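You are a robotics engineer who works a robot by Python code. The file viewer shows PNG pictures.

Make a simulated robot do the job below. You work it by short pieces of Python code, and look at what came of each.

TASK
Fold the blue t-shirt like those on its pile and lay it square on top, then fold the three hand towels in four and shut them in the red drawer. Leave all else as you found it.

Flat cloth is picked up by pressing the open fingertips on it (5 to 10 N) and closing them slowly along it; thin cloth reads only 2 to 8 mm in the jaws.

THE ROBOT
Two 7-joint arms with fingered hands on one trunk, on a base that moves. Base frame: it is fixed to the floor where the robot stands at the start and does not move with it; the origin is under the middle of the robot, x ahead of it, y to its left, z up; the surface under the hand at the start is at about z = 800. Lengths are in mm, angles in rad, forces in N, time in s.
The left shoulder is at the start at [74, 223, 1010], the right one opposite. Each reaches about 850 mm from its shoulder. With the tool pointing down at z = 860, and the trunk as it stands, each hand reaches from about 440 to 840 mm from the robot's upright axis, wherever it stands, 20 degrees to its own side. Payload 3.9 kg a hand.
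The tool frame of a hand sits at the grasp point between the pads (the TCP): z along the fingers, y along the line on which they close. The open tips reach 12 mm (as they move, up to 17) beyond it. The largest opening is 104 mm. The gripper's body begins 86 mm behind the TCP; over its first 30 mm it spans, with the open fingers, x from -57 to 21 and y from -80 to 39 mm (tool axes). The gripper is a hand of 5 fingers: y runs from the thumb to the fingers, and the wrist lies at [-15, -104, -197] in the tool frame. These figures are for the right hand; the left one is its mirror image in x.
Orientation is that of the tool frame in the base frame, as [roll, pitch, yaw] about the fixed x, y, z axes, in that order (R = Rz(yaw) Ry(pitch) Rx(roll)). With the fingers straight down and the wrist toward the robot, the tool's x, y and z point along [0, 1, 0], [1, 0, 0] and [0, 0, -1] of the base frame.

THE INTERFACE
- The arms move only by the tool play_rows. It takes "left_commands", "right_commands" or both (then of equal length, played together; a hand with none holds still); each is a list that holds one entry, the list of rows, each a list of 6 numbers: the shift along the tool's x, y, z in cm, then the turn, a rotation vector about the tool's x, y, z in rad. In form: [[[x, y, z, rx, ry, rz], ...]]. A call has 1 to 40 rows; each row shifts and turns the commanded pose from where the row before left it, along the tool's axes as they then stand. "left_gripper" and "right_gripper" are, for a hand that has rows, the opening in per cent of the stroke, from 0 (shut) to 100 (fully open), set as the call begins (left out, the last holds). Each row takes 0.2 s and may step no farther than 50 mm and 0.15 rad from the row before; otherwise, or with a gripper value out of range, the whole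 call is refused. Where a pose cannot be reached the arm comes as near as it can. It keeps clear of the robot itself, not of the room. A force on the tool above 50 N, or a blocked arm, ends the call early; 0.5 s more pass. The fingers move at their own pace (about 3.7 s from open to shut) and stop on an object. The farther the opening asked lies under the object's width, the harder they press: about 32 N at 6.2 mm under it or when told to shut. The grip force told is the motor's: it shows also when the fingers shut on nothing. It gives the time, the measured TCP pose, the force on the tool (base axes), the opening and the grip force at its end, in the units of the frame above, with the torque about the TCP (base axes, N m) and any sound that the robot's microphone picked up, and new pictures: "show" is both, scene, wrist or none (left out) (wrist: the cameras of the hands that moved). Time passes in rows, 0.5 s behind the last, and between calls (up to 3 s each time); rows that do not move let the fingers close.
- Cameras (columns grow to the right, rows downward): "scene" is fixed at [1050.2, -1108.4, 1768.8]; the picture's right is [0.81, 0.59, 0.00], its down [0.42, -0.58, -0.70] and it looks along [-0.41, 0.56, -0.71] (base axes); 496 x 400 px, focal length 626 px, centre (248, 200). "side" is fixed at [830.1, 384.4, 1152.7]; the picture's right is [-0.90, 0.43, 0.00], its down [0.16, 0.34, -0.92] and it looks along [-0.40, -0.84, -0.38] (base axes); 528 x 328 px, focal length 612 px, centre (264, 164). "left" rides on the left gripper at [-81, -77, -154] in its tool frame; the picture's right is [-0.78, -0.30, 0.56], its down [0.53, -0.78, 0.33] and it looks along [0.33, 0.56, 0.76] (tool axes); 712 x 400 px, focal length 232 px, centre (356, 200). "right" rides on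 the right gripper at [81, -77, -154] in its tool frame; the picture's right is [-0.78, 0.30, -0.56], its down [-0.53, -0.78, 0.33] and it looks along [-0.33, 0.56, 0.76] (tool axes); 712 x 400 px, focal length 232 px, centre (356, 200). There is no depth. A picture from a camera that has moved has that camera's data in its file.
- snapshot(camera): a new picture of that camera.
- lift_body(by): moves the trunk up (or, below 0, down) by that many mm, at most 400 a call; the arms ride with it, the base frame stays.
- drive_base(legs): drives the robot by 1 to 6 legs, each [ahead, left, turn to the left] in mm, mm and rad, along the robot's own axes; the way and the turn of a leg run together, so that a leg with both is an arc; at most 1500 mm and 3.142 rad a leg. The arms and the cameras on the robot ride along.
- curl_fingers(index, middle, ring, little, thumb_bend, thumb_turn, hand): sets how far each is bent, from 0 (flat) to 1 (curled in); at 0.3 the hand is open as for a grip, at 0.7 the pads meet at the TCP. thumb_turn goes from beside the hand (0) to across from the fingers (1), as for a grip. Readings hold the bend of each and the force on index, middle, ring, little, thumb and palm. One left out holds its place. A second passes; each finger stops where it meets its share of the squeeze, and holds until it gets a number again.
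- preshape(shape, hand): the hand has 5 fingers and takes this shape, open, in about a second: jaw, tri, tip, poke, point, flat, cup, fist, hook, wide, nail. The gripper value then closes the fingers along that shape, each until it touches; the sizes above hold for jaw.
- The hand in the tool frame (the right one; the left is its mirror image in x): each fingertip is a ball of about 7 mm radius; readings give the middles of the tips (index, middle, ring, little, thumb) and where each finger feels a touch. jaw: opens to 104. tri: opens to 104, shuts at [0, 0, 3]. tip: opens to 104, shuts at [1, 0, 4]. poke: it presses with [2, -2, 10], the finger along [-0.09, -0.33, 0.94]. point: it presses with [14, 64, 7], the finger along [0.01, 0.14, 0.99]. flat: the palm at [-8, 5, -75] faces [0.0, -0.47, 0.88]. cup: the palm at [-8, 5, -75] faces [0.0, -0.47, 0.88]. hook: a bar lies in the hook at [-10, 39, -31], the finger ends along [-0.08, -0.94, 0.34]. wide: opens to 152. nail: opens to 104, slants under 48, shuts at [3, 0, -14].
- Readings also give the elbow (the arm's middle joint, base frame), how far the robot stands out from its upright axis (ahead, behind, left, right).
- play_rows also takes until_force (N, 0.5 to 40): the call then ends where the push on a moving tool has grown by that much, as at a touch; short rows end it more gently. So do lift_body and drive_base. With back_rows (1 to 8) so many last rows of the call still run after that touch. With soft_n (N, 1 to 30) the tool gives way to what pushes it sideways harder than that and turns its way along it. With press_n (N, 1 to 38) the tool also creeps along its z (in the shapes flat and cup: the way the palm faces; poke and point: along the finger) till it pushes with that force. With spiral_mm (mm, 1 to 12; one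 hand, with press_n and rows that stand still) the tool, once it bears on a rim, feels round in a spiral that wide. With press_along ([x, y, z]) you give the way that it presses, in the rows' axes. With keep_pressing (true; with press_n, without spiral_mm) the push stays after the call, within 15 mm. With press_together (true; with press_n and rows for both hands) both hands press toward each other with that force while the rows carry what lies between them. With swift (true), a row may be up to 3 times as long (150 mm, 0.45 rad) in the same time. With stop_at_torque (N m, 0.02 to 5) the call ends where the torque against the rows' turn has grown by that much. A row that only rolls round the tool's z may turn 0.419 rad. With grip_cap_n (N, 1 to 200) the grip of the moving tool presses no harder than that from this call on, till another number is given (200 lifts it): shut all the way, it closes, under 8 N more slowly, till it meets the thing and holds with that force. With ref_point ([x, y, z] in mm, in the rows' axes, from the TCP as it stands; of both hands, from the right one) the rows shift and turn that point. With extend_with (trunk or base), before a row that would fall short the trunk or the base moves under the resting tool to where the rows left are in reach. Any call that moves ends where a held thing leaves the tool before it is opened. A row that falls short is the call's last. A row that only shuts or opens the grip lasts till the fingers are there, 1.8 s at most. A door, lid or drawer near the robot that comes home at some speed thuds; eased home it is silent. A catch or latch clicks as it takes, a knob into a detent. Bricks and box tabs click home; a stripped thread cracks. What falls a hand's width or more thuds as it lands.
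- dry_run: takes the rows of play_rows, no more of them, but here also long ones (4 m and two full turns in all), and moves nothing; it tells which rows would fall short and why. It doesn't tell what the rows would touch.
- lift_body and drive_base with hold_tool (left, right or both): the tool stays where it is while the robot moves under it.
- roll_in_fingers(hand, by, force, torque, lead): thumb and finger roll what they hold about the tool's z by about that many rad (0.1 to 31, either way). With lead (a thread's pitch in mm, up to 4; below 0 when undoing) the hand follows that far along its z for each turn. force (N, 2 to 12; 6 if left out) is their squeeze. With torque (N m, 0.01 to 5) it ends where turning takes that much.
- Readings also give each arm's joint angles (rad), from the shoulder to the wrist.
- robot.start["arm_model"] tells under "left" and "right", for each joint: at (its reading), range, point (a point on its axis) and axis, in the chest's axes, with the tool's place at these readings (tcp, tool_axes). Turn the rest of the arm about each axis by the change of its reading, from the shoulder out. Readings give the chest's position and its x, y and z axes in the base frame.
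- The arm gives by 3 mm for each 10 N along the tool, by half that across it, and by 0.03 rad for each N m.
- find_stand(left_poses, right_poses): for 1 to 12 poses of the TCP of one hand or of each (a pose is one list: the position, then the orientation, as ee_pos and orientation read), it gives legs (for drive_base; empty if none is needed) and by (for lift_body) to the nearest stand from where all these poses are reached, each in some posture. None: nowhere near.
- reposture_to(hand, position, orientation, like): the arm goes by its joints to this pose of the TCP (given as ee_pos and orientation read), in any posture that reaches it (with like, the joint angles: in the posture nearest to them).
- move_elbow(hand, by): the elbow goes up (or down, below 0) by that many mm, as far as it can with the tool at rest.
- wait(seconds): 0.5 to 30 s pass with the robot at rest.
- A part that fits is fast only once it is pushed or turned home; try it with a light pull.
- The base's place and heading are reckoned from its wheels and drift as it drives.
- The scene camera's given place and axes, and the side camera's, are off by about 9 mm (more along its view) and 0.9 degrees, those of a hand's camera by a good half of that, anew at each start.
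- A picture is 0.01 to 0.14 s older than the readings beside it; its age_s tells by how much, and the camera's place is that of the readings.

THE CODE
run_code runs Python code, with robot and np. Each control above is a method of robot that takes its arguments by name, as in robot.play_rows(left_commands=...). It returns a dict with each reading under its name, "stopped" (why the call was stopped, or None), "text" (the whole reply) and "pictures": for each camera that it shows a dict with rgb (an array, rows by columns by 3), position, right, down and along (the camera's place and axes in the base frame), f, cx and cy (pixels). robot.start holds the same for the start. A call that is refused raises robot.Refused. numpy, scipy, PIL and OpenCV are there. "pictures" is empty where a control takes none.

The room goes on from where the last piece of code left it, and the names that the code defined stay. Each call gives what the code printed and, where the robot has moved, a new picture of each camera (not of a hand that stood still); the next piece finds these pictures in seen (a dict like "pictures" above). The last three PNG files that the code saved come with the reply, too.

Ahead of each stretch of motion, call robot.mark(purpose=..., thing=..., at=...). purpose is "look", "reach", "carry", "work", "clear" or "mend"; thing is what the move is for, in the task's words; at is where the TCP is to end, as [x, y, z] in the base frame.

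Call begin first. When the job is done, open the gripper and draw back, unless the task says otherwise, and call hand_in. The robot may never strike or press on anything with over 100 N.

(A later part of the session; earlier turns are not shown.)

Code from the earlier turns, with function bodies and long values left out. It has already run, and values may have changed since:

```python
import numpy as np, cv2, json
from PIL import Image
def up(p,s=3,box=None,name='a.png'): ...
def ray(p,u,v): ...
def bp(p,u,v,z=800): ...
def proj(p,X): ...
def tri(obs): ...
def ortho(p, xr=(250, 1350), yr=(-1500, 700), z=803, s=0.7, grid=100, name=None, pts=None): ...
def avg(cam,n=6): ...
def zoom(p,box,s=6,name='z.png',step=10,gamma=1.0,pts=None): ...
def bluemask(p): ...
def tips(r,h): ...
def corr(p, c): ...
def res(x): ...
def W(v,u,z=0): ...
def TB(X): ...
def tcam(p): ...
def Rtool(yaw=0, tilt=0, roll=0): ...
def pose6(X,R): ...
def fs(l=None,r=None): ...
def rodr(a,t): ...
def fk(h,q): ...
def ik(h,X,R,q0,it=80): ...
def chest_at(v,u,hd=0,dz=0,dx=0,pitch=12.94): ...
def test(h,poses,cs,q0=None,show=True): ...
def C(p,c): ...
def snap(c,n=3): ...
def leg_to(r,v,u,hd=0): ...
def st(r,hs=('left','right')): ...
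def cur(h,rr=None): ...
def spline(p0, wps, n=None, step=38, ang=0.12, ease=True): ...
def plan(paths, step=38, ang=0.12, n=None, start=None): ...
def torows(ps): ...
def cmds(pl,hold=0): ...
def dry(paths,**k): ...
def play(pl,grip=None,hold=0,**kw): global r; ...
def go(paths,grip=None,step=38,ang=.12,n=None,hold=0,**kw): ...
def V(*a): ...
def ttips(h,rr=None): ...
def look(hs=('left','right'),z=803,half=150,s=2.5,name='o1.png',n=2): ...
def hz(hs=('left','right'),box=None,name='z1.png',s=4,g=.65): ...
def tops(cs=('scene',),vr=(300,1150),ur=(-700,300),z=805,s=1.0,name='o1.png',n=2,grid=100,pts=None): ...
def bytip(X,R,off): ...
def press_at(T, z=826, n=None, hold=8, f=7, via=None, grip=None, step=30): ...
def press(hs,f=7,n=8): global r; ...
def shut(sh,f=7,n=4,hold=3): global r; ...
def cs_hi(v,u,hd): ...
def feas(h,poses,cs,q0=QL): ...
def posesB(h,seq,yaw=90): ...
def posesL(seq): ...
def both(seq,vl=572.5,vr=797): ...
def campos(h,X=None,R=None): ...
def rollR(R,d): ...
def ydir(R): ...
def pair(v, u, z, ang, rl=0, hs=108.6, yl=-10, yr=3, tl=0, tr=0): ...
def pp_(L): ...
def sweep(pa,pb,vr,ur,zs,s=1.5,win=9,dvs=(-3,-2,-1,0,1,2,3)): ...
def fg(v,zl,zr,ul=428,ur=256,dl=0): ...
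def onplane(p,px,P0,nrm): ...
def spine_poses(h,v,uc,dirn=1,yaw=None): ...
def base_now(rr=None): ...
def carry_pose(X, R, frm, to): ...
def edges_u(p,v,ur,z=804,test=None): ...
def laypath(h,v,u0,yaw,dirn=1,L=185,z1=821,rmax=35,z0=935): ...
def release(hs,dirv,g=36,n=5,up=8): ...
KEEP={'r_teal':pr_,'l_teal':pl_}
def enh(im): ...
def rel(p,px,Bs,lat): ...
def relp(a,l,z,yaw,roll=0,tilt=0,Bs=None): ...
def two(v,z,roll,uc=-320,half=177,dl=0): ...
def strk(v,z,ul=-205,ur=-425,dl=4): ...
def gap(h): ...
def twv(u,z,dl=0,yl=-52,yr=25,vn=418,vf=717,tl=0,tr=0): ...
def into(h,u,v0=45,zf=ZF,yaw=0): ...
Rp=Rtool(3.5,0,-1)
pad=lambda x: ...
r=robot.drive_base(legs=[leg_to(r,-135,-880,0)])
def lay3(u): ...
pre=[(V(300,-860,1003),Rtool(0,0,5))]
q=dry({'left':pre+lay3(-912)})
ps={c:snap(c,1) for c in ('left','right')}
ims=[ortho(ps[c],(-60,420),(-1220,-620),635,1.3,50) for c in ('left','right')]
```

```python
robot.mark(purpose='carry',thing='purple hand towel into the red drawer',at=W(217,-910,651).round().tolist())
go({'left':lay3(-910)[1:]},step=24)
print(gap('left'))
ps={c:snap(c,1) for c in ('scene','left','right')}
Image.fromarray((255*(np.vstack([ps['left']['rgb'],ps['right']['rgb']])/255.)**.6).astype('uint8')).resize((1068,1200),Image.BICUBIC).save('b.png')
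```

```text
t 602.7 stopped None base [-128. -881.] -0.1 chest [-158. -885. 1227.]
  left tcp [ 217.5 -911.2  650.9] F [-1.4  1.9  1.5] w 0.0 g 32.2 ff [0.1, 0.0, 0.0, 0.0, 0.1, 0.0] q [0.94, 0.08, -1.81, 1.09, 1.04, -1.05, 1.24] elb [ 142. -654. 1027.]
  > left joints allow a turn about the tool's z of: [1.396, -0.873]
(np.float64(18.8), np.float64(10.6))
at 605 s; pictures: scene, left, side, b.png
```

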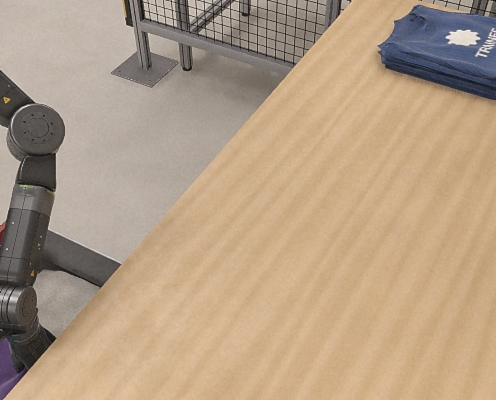

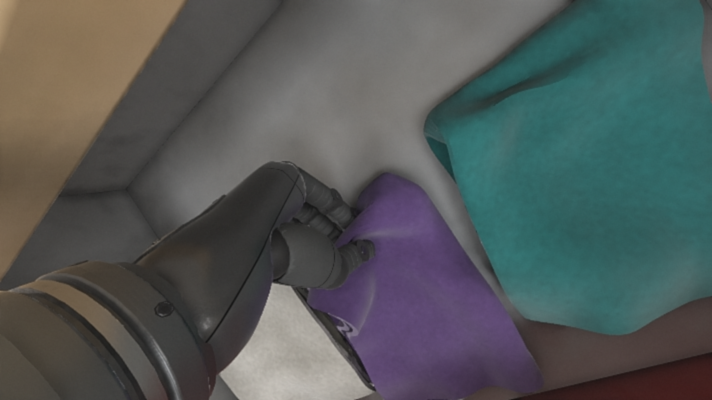

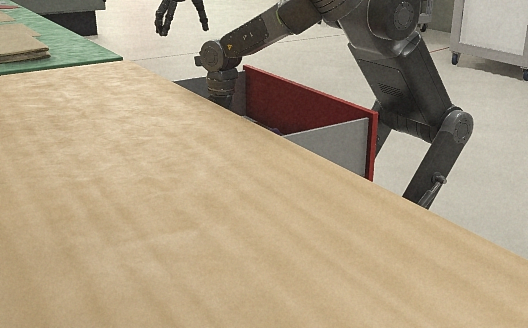

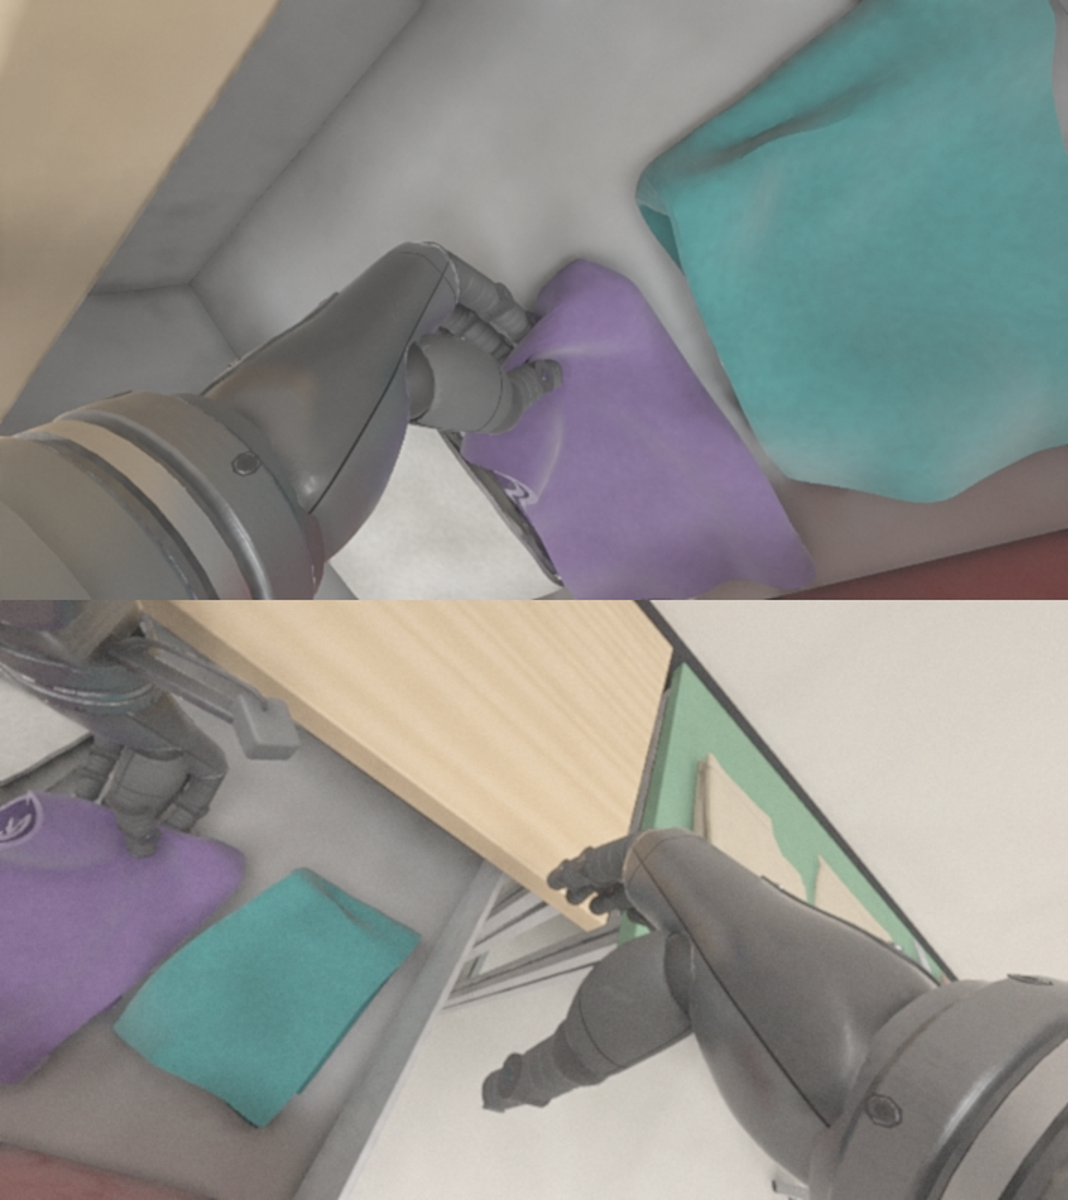

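```python
ps={c:snap(c,3) for c in ('scene','left','right')}
ims=[ortho(ps[c],(0,330),(-1050,-750),650,2.4,50) for c in ('left','right')]
Image.fromarray((255*(np.hstack(ims)/255.)**.6).astype('uint8')).save('a.png')
a=zoom(ps['left'],(280,150,560,400),3,None,gamma=.55);b=zoom(ps['right'],(0,80,180,330),3,None,gamma=.55)
Image.fromarray(np.hstack([a,b])).save('b.png')
print(tri([(ps['left'],515/1.5,490/1.5),(ps['right'],15/1.5,222/1.5)]));print(ttips('left').round())
```

```text
(array([ 177.3137639 , -881.52554883,  693.16882962]), [array([-2.8,  1.5]), array([2.4, 2. ])])
[[ 225. -916.  640.]
 [ 219. -898.  645.]
 [ 216. -883.  650.]
 [ 227. -868.  659.]
 [ 212. -917.  653.]]
at 613 s; pictures: a.png, b.png
```

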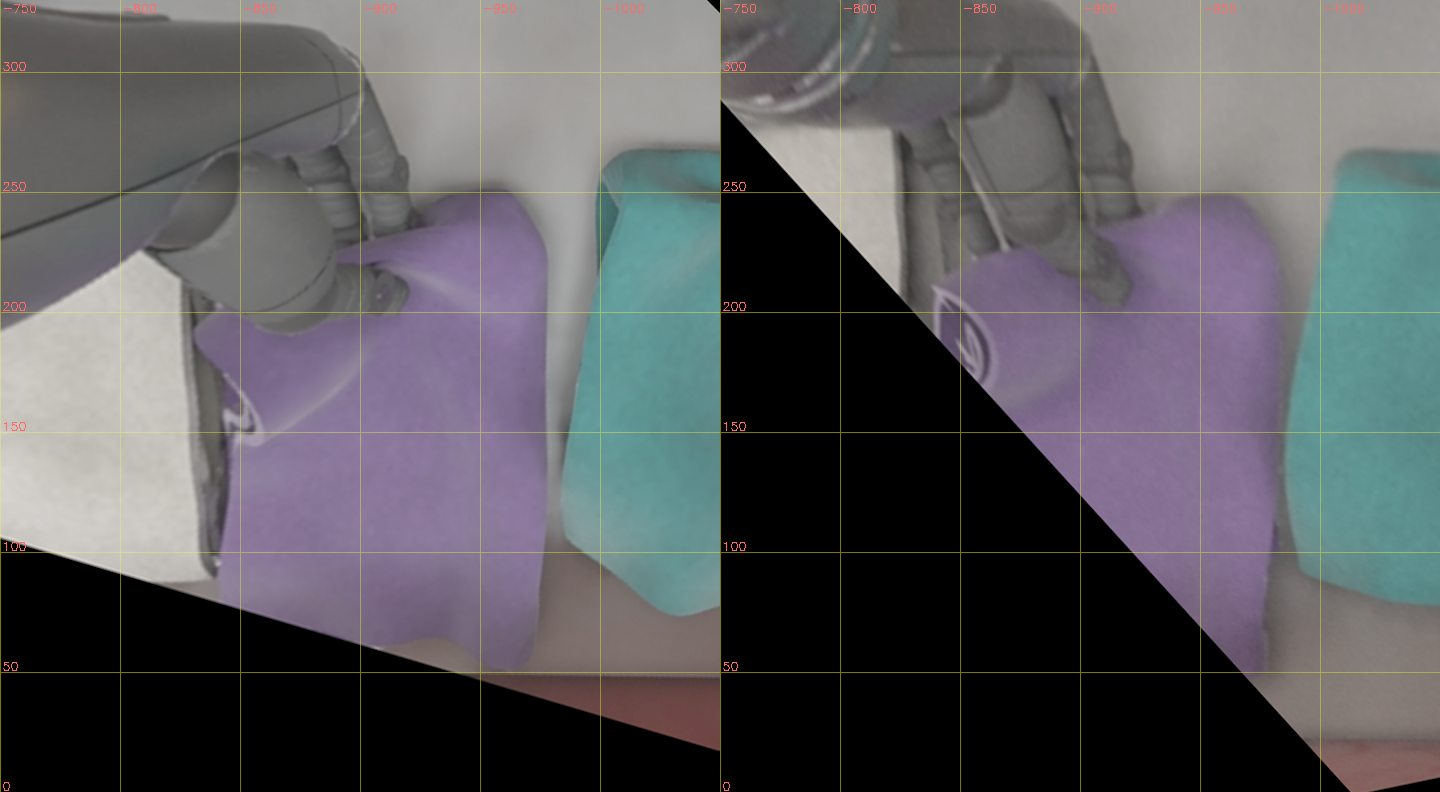

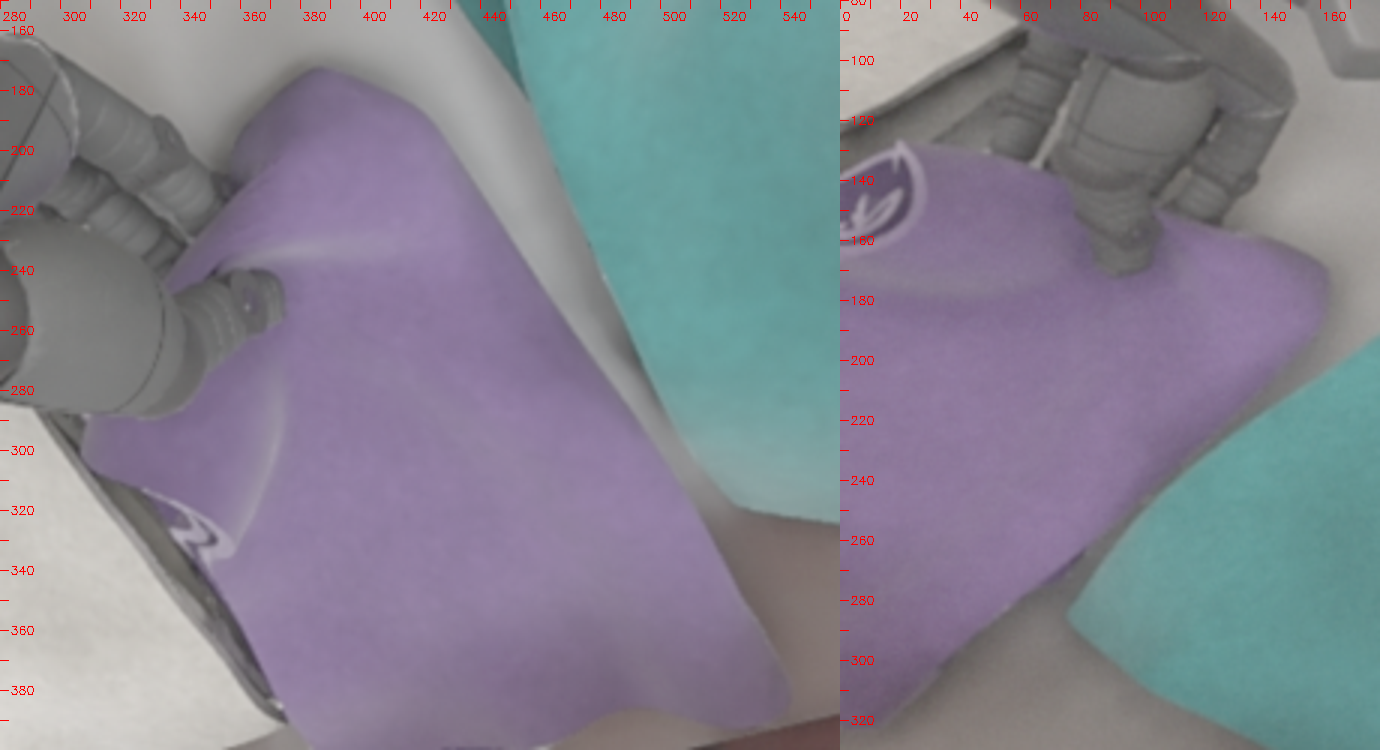

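```python
P={'left':[(V(219,-910,660),Rtool(0,0,24)),(V(221,-910,666),Rtool(0,0,12))]}
robot.mark(purpose='clear',thing='purple hand towel in the red drawer',at=W(221,-910,666).round().tolist())
go(P,grip=100,n=14,hold=1)
ps={c:snap(c,2) for c in ('scene','left','right')}
ims=[ortho(ps[c],(0,330),(-1050,-750),645,2.4,50) for c in ('left','right')]
Image.fromarray((255*(np.hstack(ims)/255.)**.6).astype('uint8')).save('a.png')
a=zoom(ps['left'],(280,130,580,400),3,None,gamma=.55);b=zoom(ps['right'],(0,70,200,340),3,None,gamma=.55)
Image.fromarray(np.hstack([a,b])).save('b.png')
```

```text
t 616.3 stopped None base [-128. -881.] -0.1 chest [-158. -885. 1228.]
  left tcp [ 220.9 -909.5  666.2] F [-0.3  0.5 -0.1] w 95.9 g 0.0 ff [0.0, 0.1, 0.1, 0.0, 0.1, 0.0] q [0.94, 0.15, -1.93, 1.44, 0.45, -1.14, 1.77] elb [ 139. -627. 1028.]
  > left joints allow a turn about the tool's z of: [1.222, -1.222]
at 621 s; pictures: scene, left, side, a.png, b.png
```

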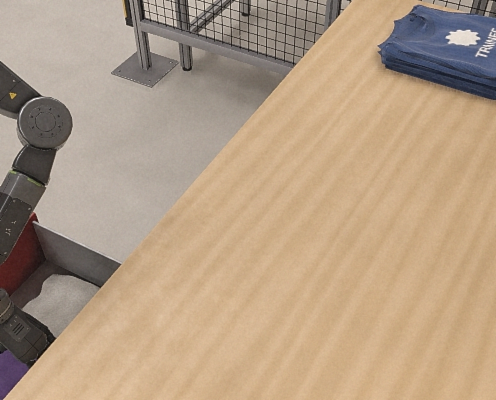

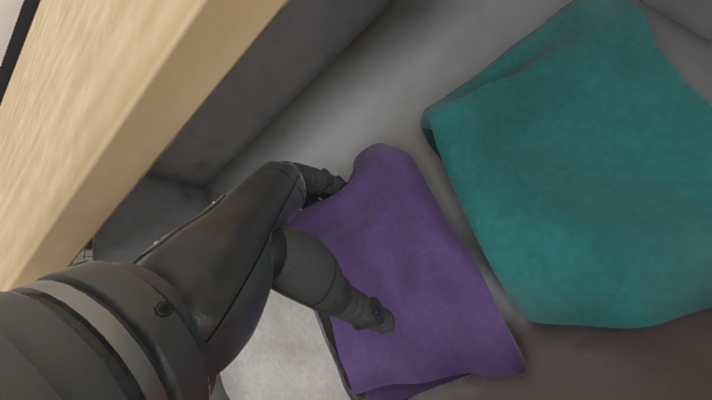

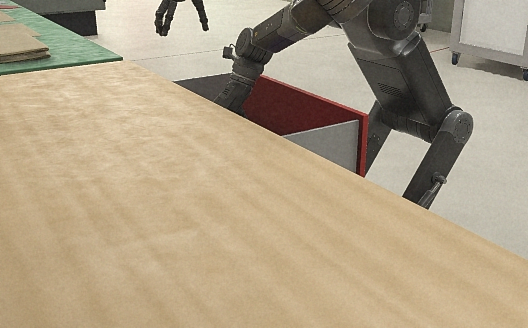

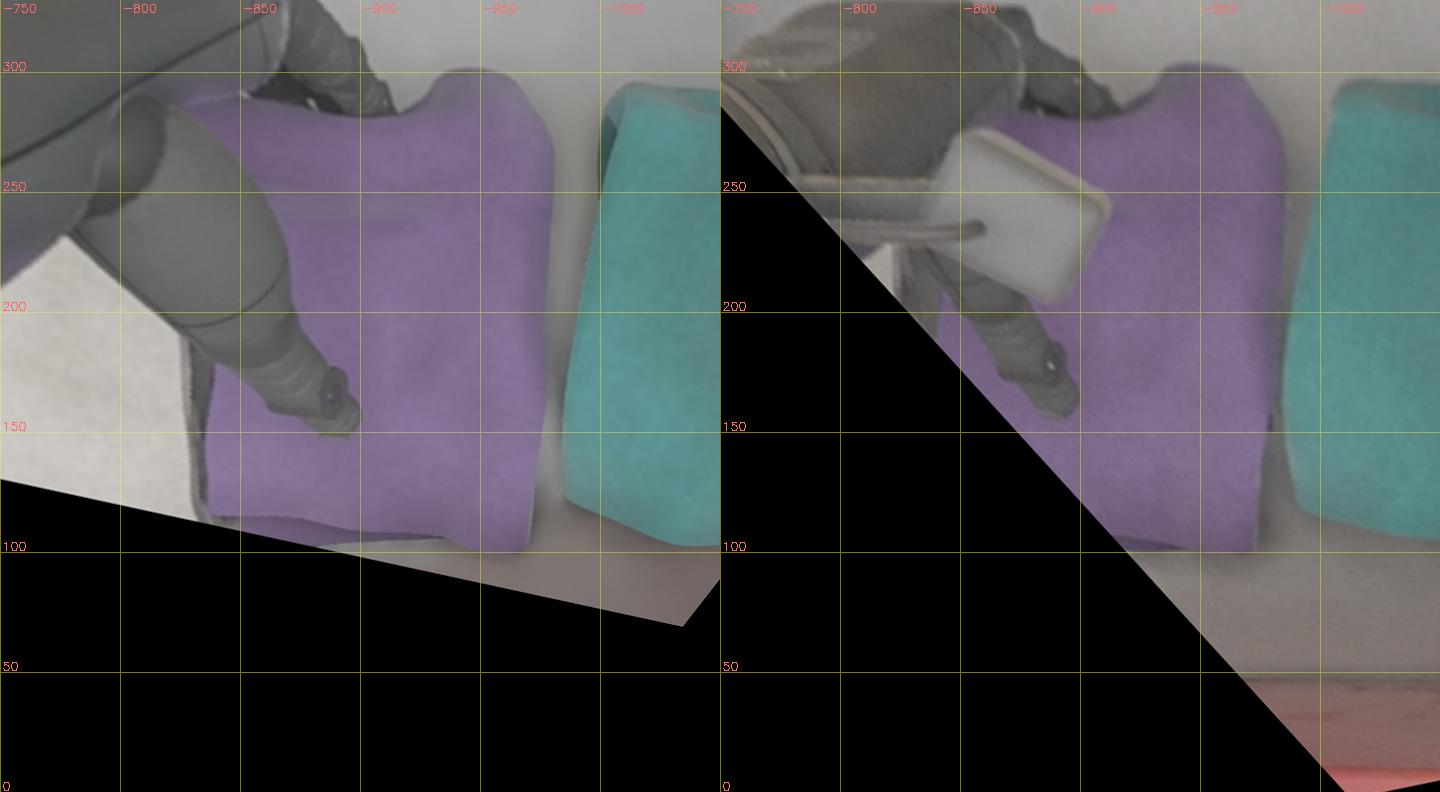

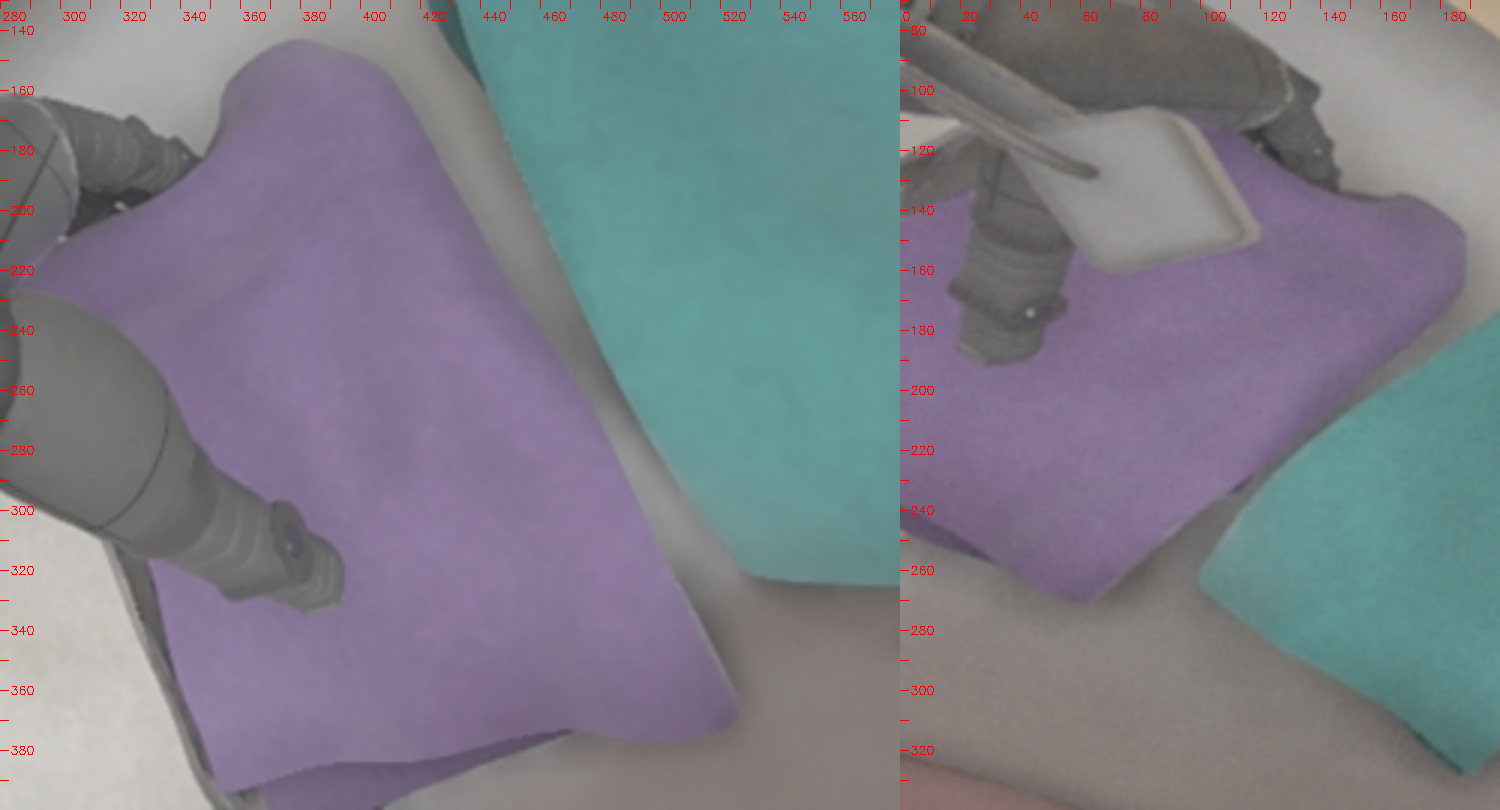

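```python
P={'left':[(V(240,-910,666),Rtool(0,0,4)),(V(256,-910,669),Rtool(0,0,-3)),(V(254,-910,700),Rtool(0,0,-5))]}
q=dry(P,step=14)
robot.mark(purpose='clear',thing='purple hand towel in the red drawer',at=W(185,-905,860).round().tolist())
go(P,step=12)
ps={c:snap(c,1) for c in ('left','right')}
ims=[ortho(ps[c],(30,360),(-1050,-750),645,2.4,50) for c in ('left','right')]
Image.fromarray((255*(np.hstack(ims)/255.)**.6).astype('uint8')).save('a.png')
```

```text
6 rows: every row is in reach
left fingertips at the last pose, as now bent (base frame): [[426.0, -869.0, 702.0], [424.0, -852.0, 701.0], [422.0, -836.0, 705.0], [416.0, -821.0, 724.0], [307.0, -879.0, 692.0]]
t 624.9 stopped None base [-128. -881.] -0.1 chest [-158. -885. 1227.]
  left tcp [ 254.1 -910.1  699.9] F [-0.5 -0.1  0.2] w 95.9 g 0.2 ff [0.1, 0.1, 0.1, 0.0, 0.1, 0.0] q [0.96, 0.15, -1.99, 1.52, 0.15, -1.31, 1.95] elb [ 143. -628. 1032.]
  > left joints allow a turn about the tool's z of: [3.316, -1.571]
at 627 s; pictures: scene, left, side, a.png
```

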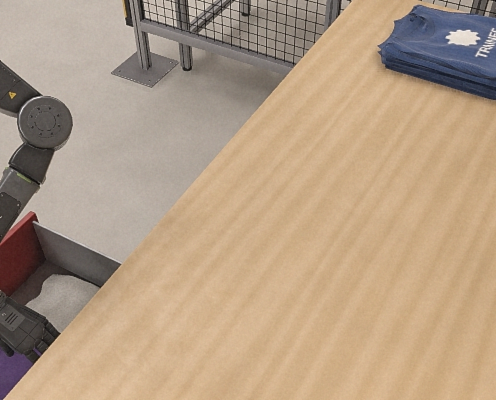

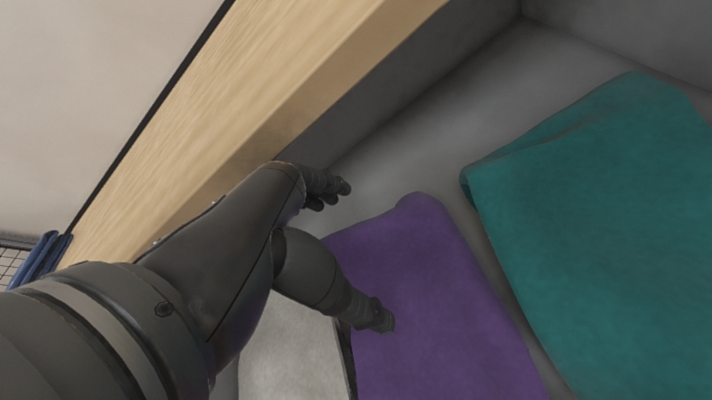

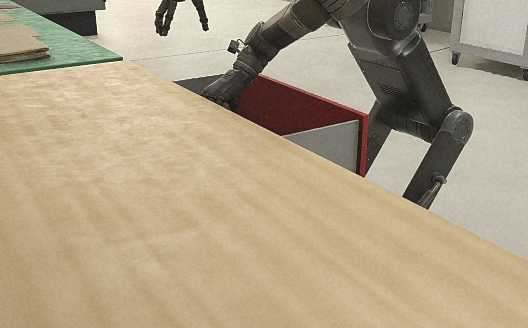

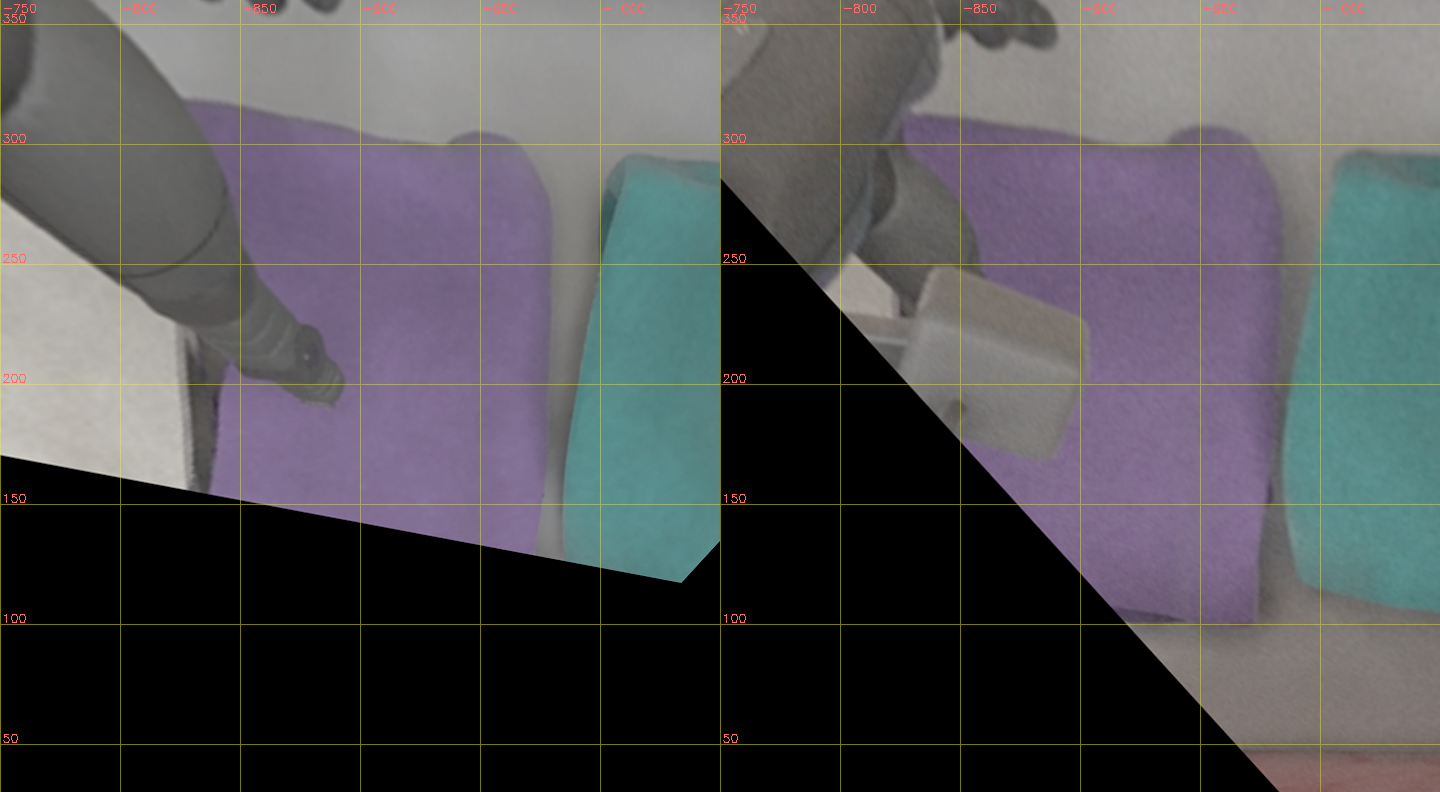

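```python
Lp=[(V(222,-910,728),Rtool(0,0,-3)),(V(190,-900,800),Rtool(0,0,0)),(V(185,-850,880),Rtool(0,0,0))]
dry({'left':Lp})
for u in (-1055,-1100,-1130):
  for ro in (-30,-40):
    Rp_=[(V(70,-1150,850),Rtool(0,0,-10)),(V(-45,(u-1130)/2,790),Rtool(0,0,ro+10)),(V(-45,u,670),Rtool(0,0,ro)),(V(100,u,668),Rtool(0,0,ro)),(V(280,u,668),Rtool(0,0,ro))]
    print(u,ro);dry({'right':Rp_})
```

```text
7 rows: every row is in reach
left fingertips at the last pose, as now bent (base frame): [[349.0, -818.0, 877.0], [347.0, -801.0, 876.0], [346.0, -785.0, 880.0], [341.0, -770.0, 899.0], [230.0, -827.0, 878.0]]
-1055 -30
22 rows: right hand would fall short: row 2, 3, 4, 5, 6, 7, 8 (row 2: joint 4 at its end (1 is at the shoulder); short by 4.0 mm and 0.0 rad; another posture of the arm reaches the last pose; with extend_with the robot looks for a place from which the rows are in reach)
right fingertips at the last pose, as now bent (base frame): [[461.0, -999.0, 695.0], [464.0, -1016.0, 694.0], [465.0, -1033.0, 698.0], [454.0, -1050.0, 712.0], [359.0, -1018.0, 637.0]]
-1055 -40
22 rows: right hand would fall short: row 2, 3, 4, 5, 6, 7, 8 (row 2: joint 4 at its end (1 is at the shoulder); short by 4.0 mm and 0.0 rad; another posture of the arm reaches the last pose; with extend_with the robot looks for a place from which the rows are in reach)
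right fingertips at the last pose, as now bent (base frame): [[455.0, -1000.0, 704.0], [458.0, -1017.0, 702.0], [459.0, -1034.0, 706.0], [446.0, -1051.0, 718.0], [365.0, -1017.0, 629.0]]
-1100 -30
21 rows: right hand would fall short: row 2, 3, 4, 5, 6, 7, 8, 9 (row 2: joint 4 at its end (1 is at the shoulder); short by 6.0 mm and 0.0 rad; another posture of the arm reaches the last pose; with extend_with the robot looks for a place from which the rows are in reach)
right fingertips at the last pose, as now bent (base frame): [[466.0, -1044.0, 695.0], [470.0, -1061.0, 694.0], [471.0, -1078.0, 698.0], [460.0, -1094.0, 712.0], [365.0, -1063.0, 637.0]]
-1100 -40
21 rows: right hand would fall short: row 2, 3, 4, 5, 6, 7, 8 (row 2: joint 4 at its end (1 is at the shoulder); short by 6.0 mm and 0.0 rad; another posture of the arm reaches the last pose; with extend_with the robot looks for a place from which the rows are in reach)
right fingertips at the last pose, as now bent (base frame): [[461.0, -1044.0, 704.0], [464.0, -1061.0, 702.0], [464.0, -1078.0, 706.0], [451.0, -1095.0, 718.0], [371.0, -1062.0, 629.0]]
-1130 -30
21 rows: right hand would fall short: row 2, 3, 4, 5, 6, 7, 8 (row 2: joint 4 at its end (1 is at the shoulder); short by 6.0 mm and 0.0 rad; another posture of the arm reaches the last pose; with extend_with the robot looks for a place from which the rows are in reach)
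right fingertips at the last pose, as now bent (base frame): [[470.0, -1074.0, 695.0], [473.0, -1091.0, 694.0], [474.0, -1108.0, 698.0], [463.0, -1124.0, 712.0], [369.0, -1093.0, 637.0]]
-1130 -40
21 rows: right hand would fall short: row 2, 3, 4, 5, 6, 7, 8 (row 2: joint 4 at its end (1 is at the shoulder); short by 6.0 mm and 0.0 rad; another posture of the arm reaches the last pose; with extend_with the robot looks for a place from which the rows are in reach)
right fingertips at the last pose, as now bent (base frame): [[464.0, -1074.0, 704.0], [468.0, -1091.0, 702.0], [468.0, -1108.0, 706.0], [455.0, -1125.0, 718.0], [375.0, -1092.0, 629.0]]
at 632 s; pictures: scene, side
```

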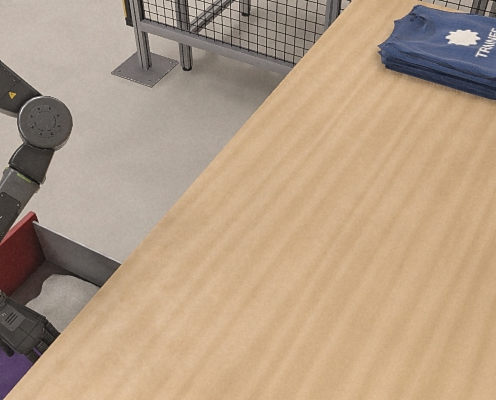

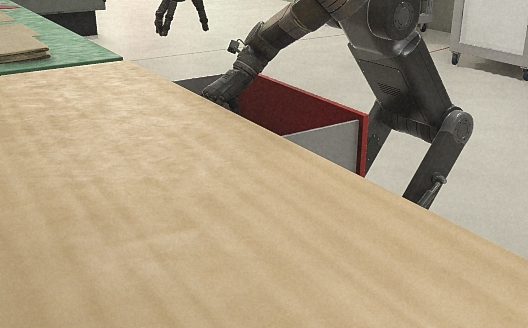

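```python
robot.mark(purpose='clear',thing='purple hand towel in the red drawer',at=W(185,-830,880).round().tolist())
Lp=[(V(222,-910,728),Rtool(0,0,-3)),(V(195,-895,800),Rtool(0,0,0)),(V(195,-830,880),Rtool(0,0,0))]
go({'left':Lp},step=30)
ps={c:snap(c,3) for c in ('scene','left','right')}
KEEP['lay3']=ps
ims=[ortho(ps[c],(-20,420),(-1220,-620),642,1.6,50) for c in ('left','right')]
Image.fromarray((255*(np.vstack(ims)/255.)**.65).astype('uint8')).save('b.png')
zoom(ps['left'],(320,90,712,400),3.5,'a.png',gamma=.6)
qR=np.array(r['right_joint angles'])
for bv in (-300,-340,-380,-420):
    X0=cur('right')[0]+V(bv+128,0,0)
    path=[(X0,Rtool(0,0,0)),(V(-50,-1120,790),Rtool(0,0,-22)),(V(-45,-1060,670),Rtool(0,0,-40)),(V(100,-1060,668),Rtool(0,0,-40)),(V(280,-1060,668),Rtool(0,0,-40))]
    w,qs,el=feas('right',path,cs_hi(bv,-881,0),qR);print(bv,round(w,1),qs[:,3].round(2),qs[-1].round(2))
```

```text
t 635.9 stopped None base [-128. -881.] -0.1 chest [-158. -884. 1228.]
  left tcp [ 195.  -829.3  879.2] F [-0.3 -0.2  0.3] w 95.9 g 0.1 ff [0.0, 0.0, 0.1, 0.0, 0.0, 0.1] q [1.22, 0.49, -1.84, 2.28, 0.42, -1.66, 1.87] elb [ 158. -521. 1119.]
  > left joints allow a turn about the tool's z of: [1.396, -1.047]
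-300 0.3 [2.4  2.28 1.57 1.4  0.81] [ 0.63  0.34 -1.5   0.81 -1.13 -0.79  2.46]
-340 0.3 [2.4  2.24 1.55 1.32 0.5 ] [ 0.7   0.2  -1.52  0.5  -1.23 -0.69  2.65]
-380 39.3 [2.4  2.18 1.51 1.21 0.06] [ 0.78 -0.01 -1.37  0.06 -1.67 -0.59  2.97]
-420 61.5 [2.4  2.11 1.46 1.08 0.11] [ 0.83  0.02 -1.29  0.11 -1.73 -0.52  2.97]
at 642 s; pictures: scene, left, side, b.png, a.png
```

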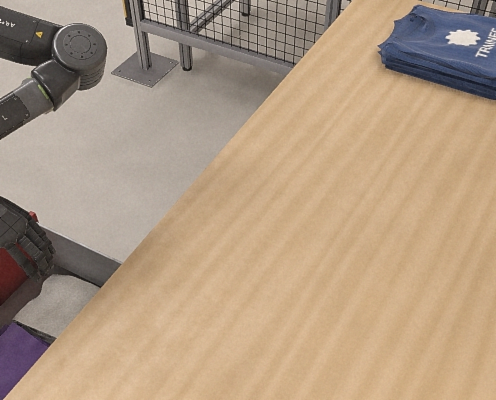

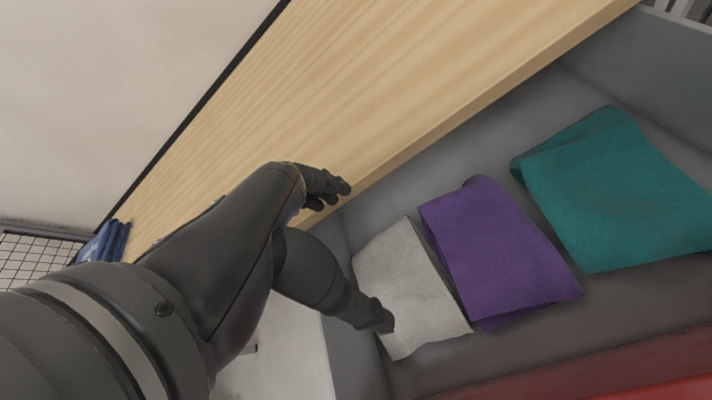

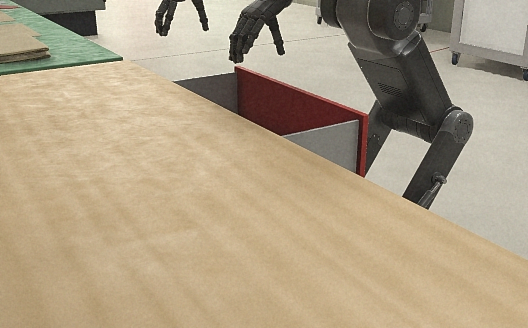

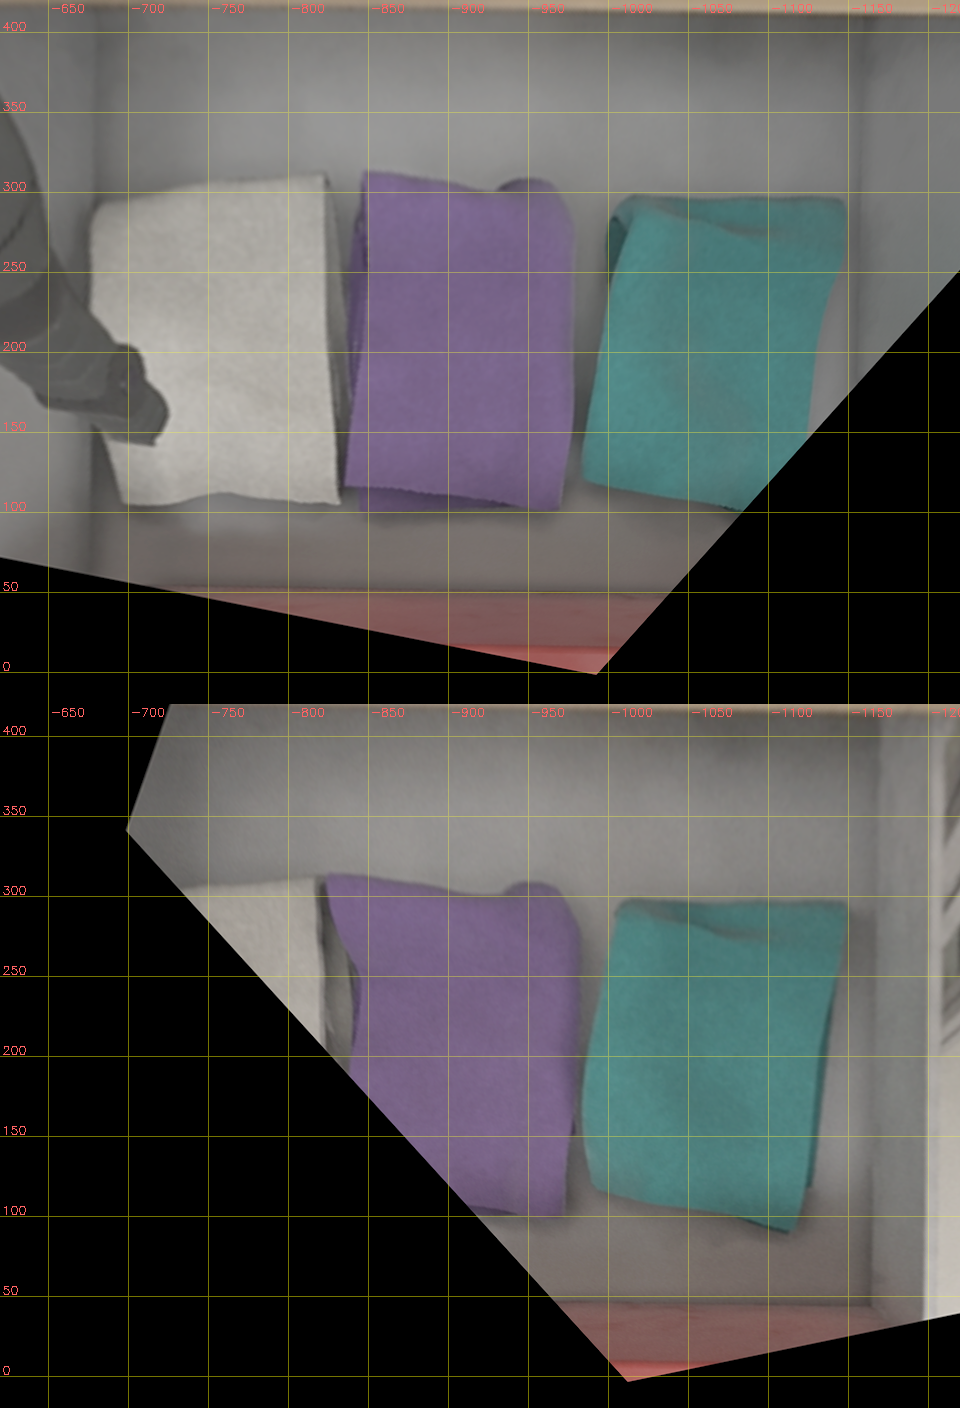

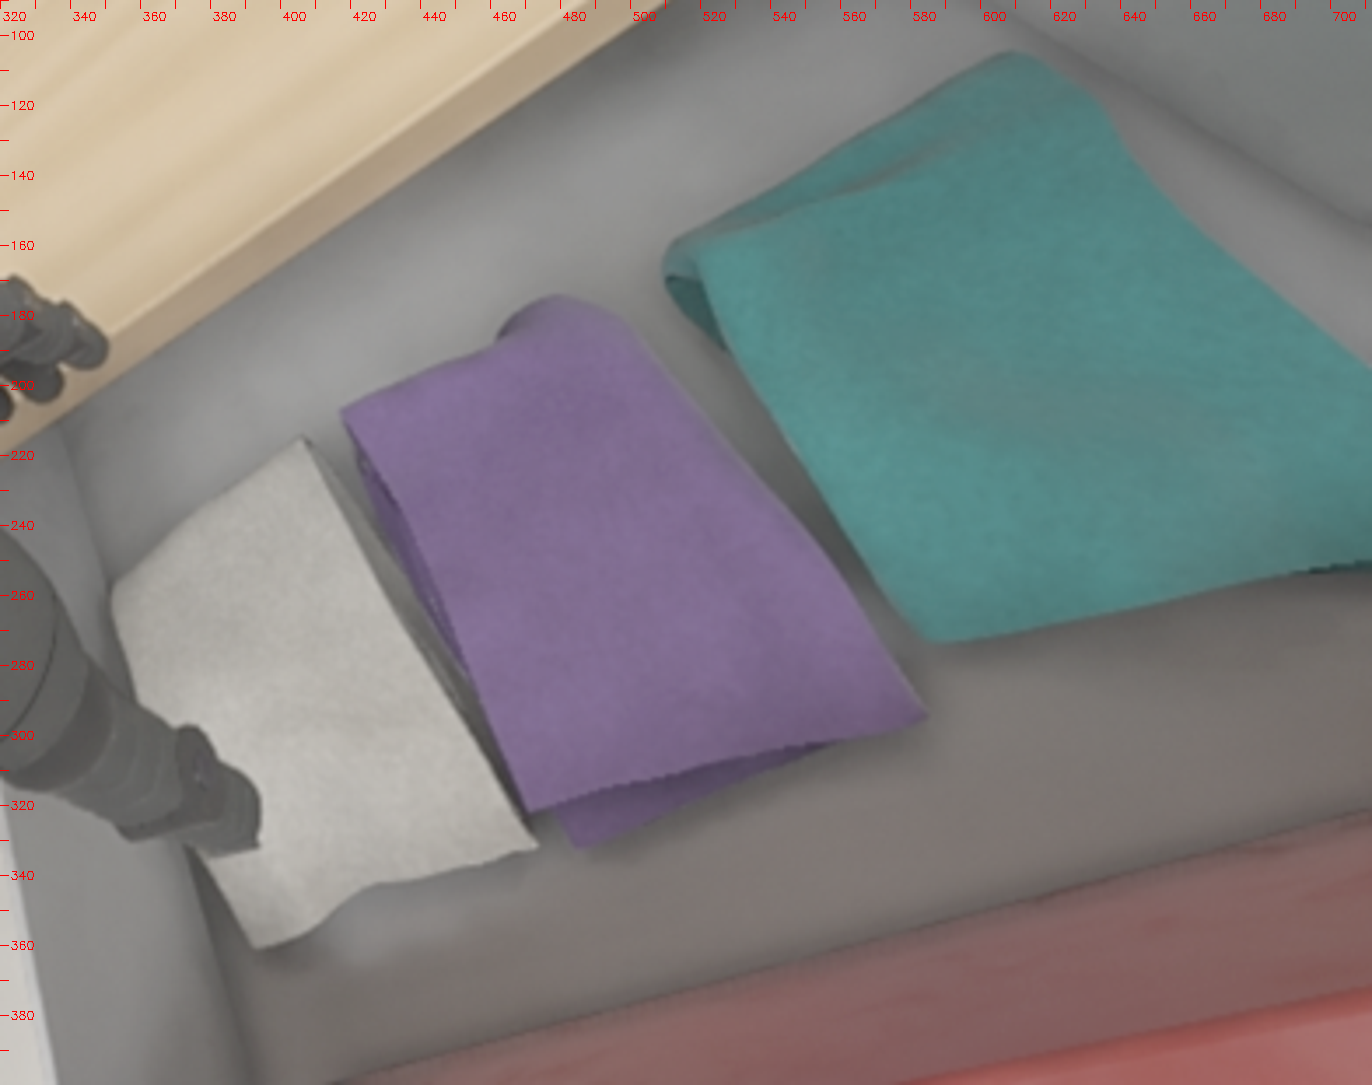

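```python
ps=KEEP['lay3']
zoom(ps['right'],(0,90,300,380),4,'a.png',gamma=.6)
ims=[]
for z in (630,645,660,675):
    a=ortho(ps['left'],(70,340),(-1170,-790),z,1.7,0).astype(float).mean(-1);b=ortho(ps['right'],(70,340),(-1170,-790),z,1.7,0).astype(float).mean(-1)
    a=(a/a.mean());b=(b/b[b>0].mean())
    im=np.clip(np.stack([a,b,b],-1)*130,0,255).astype('uint8').copy();cv2.putText(im,str(z),(5,20),0,.7,(255,255,0),2);ims.append(im)
Image.fromarray(np.vstack([np.hstack(ims[:2]),np.hstack(ims[2:])])).save('b.png')
zoom(ps['scene'],(0,290,90,400),9,'c.png',gamma=.6)
```

```text
at 642 s; pictures: a.png, b.png, c.png
```

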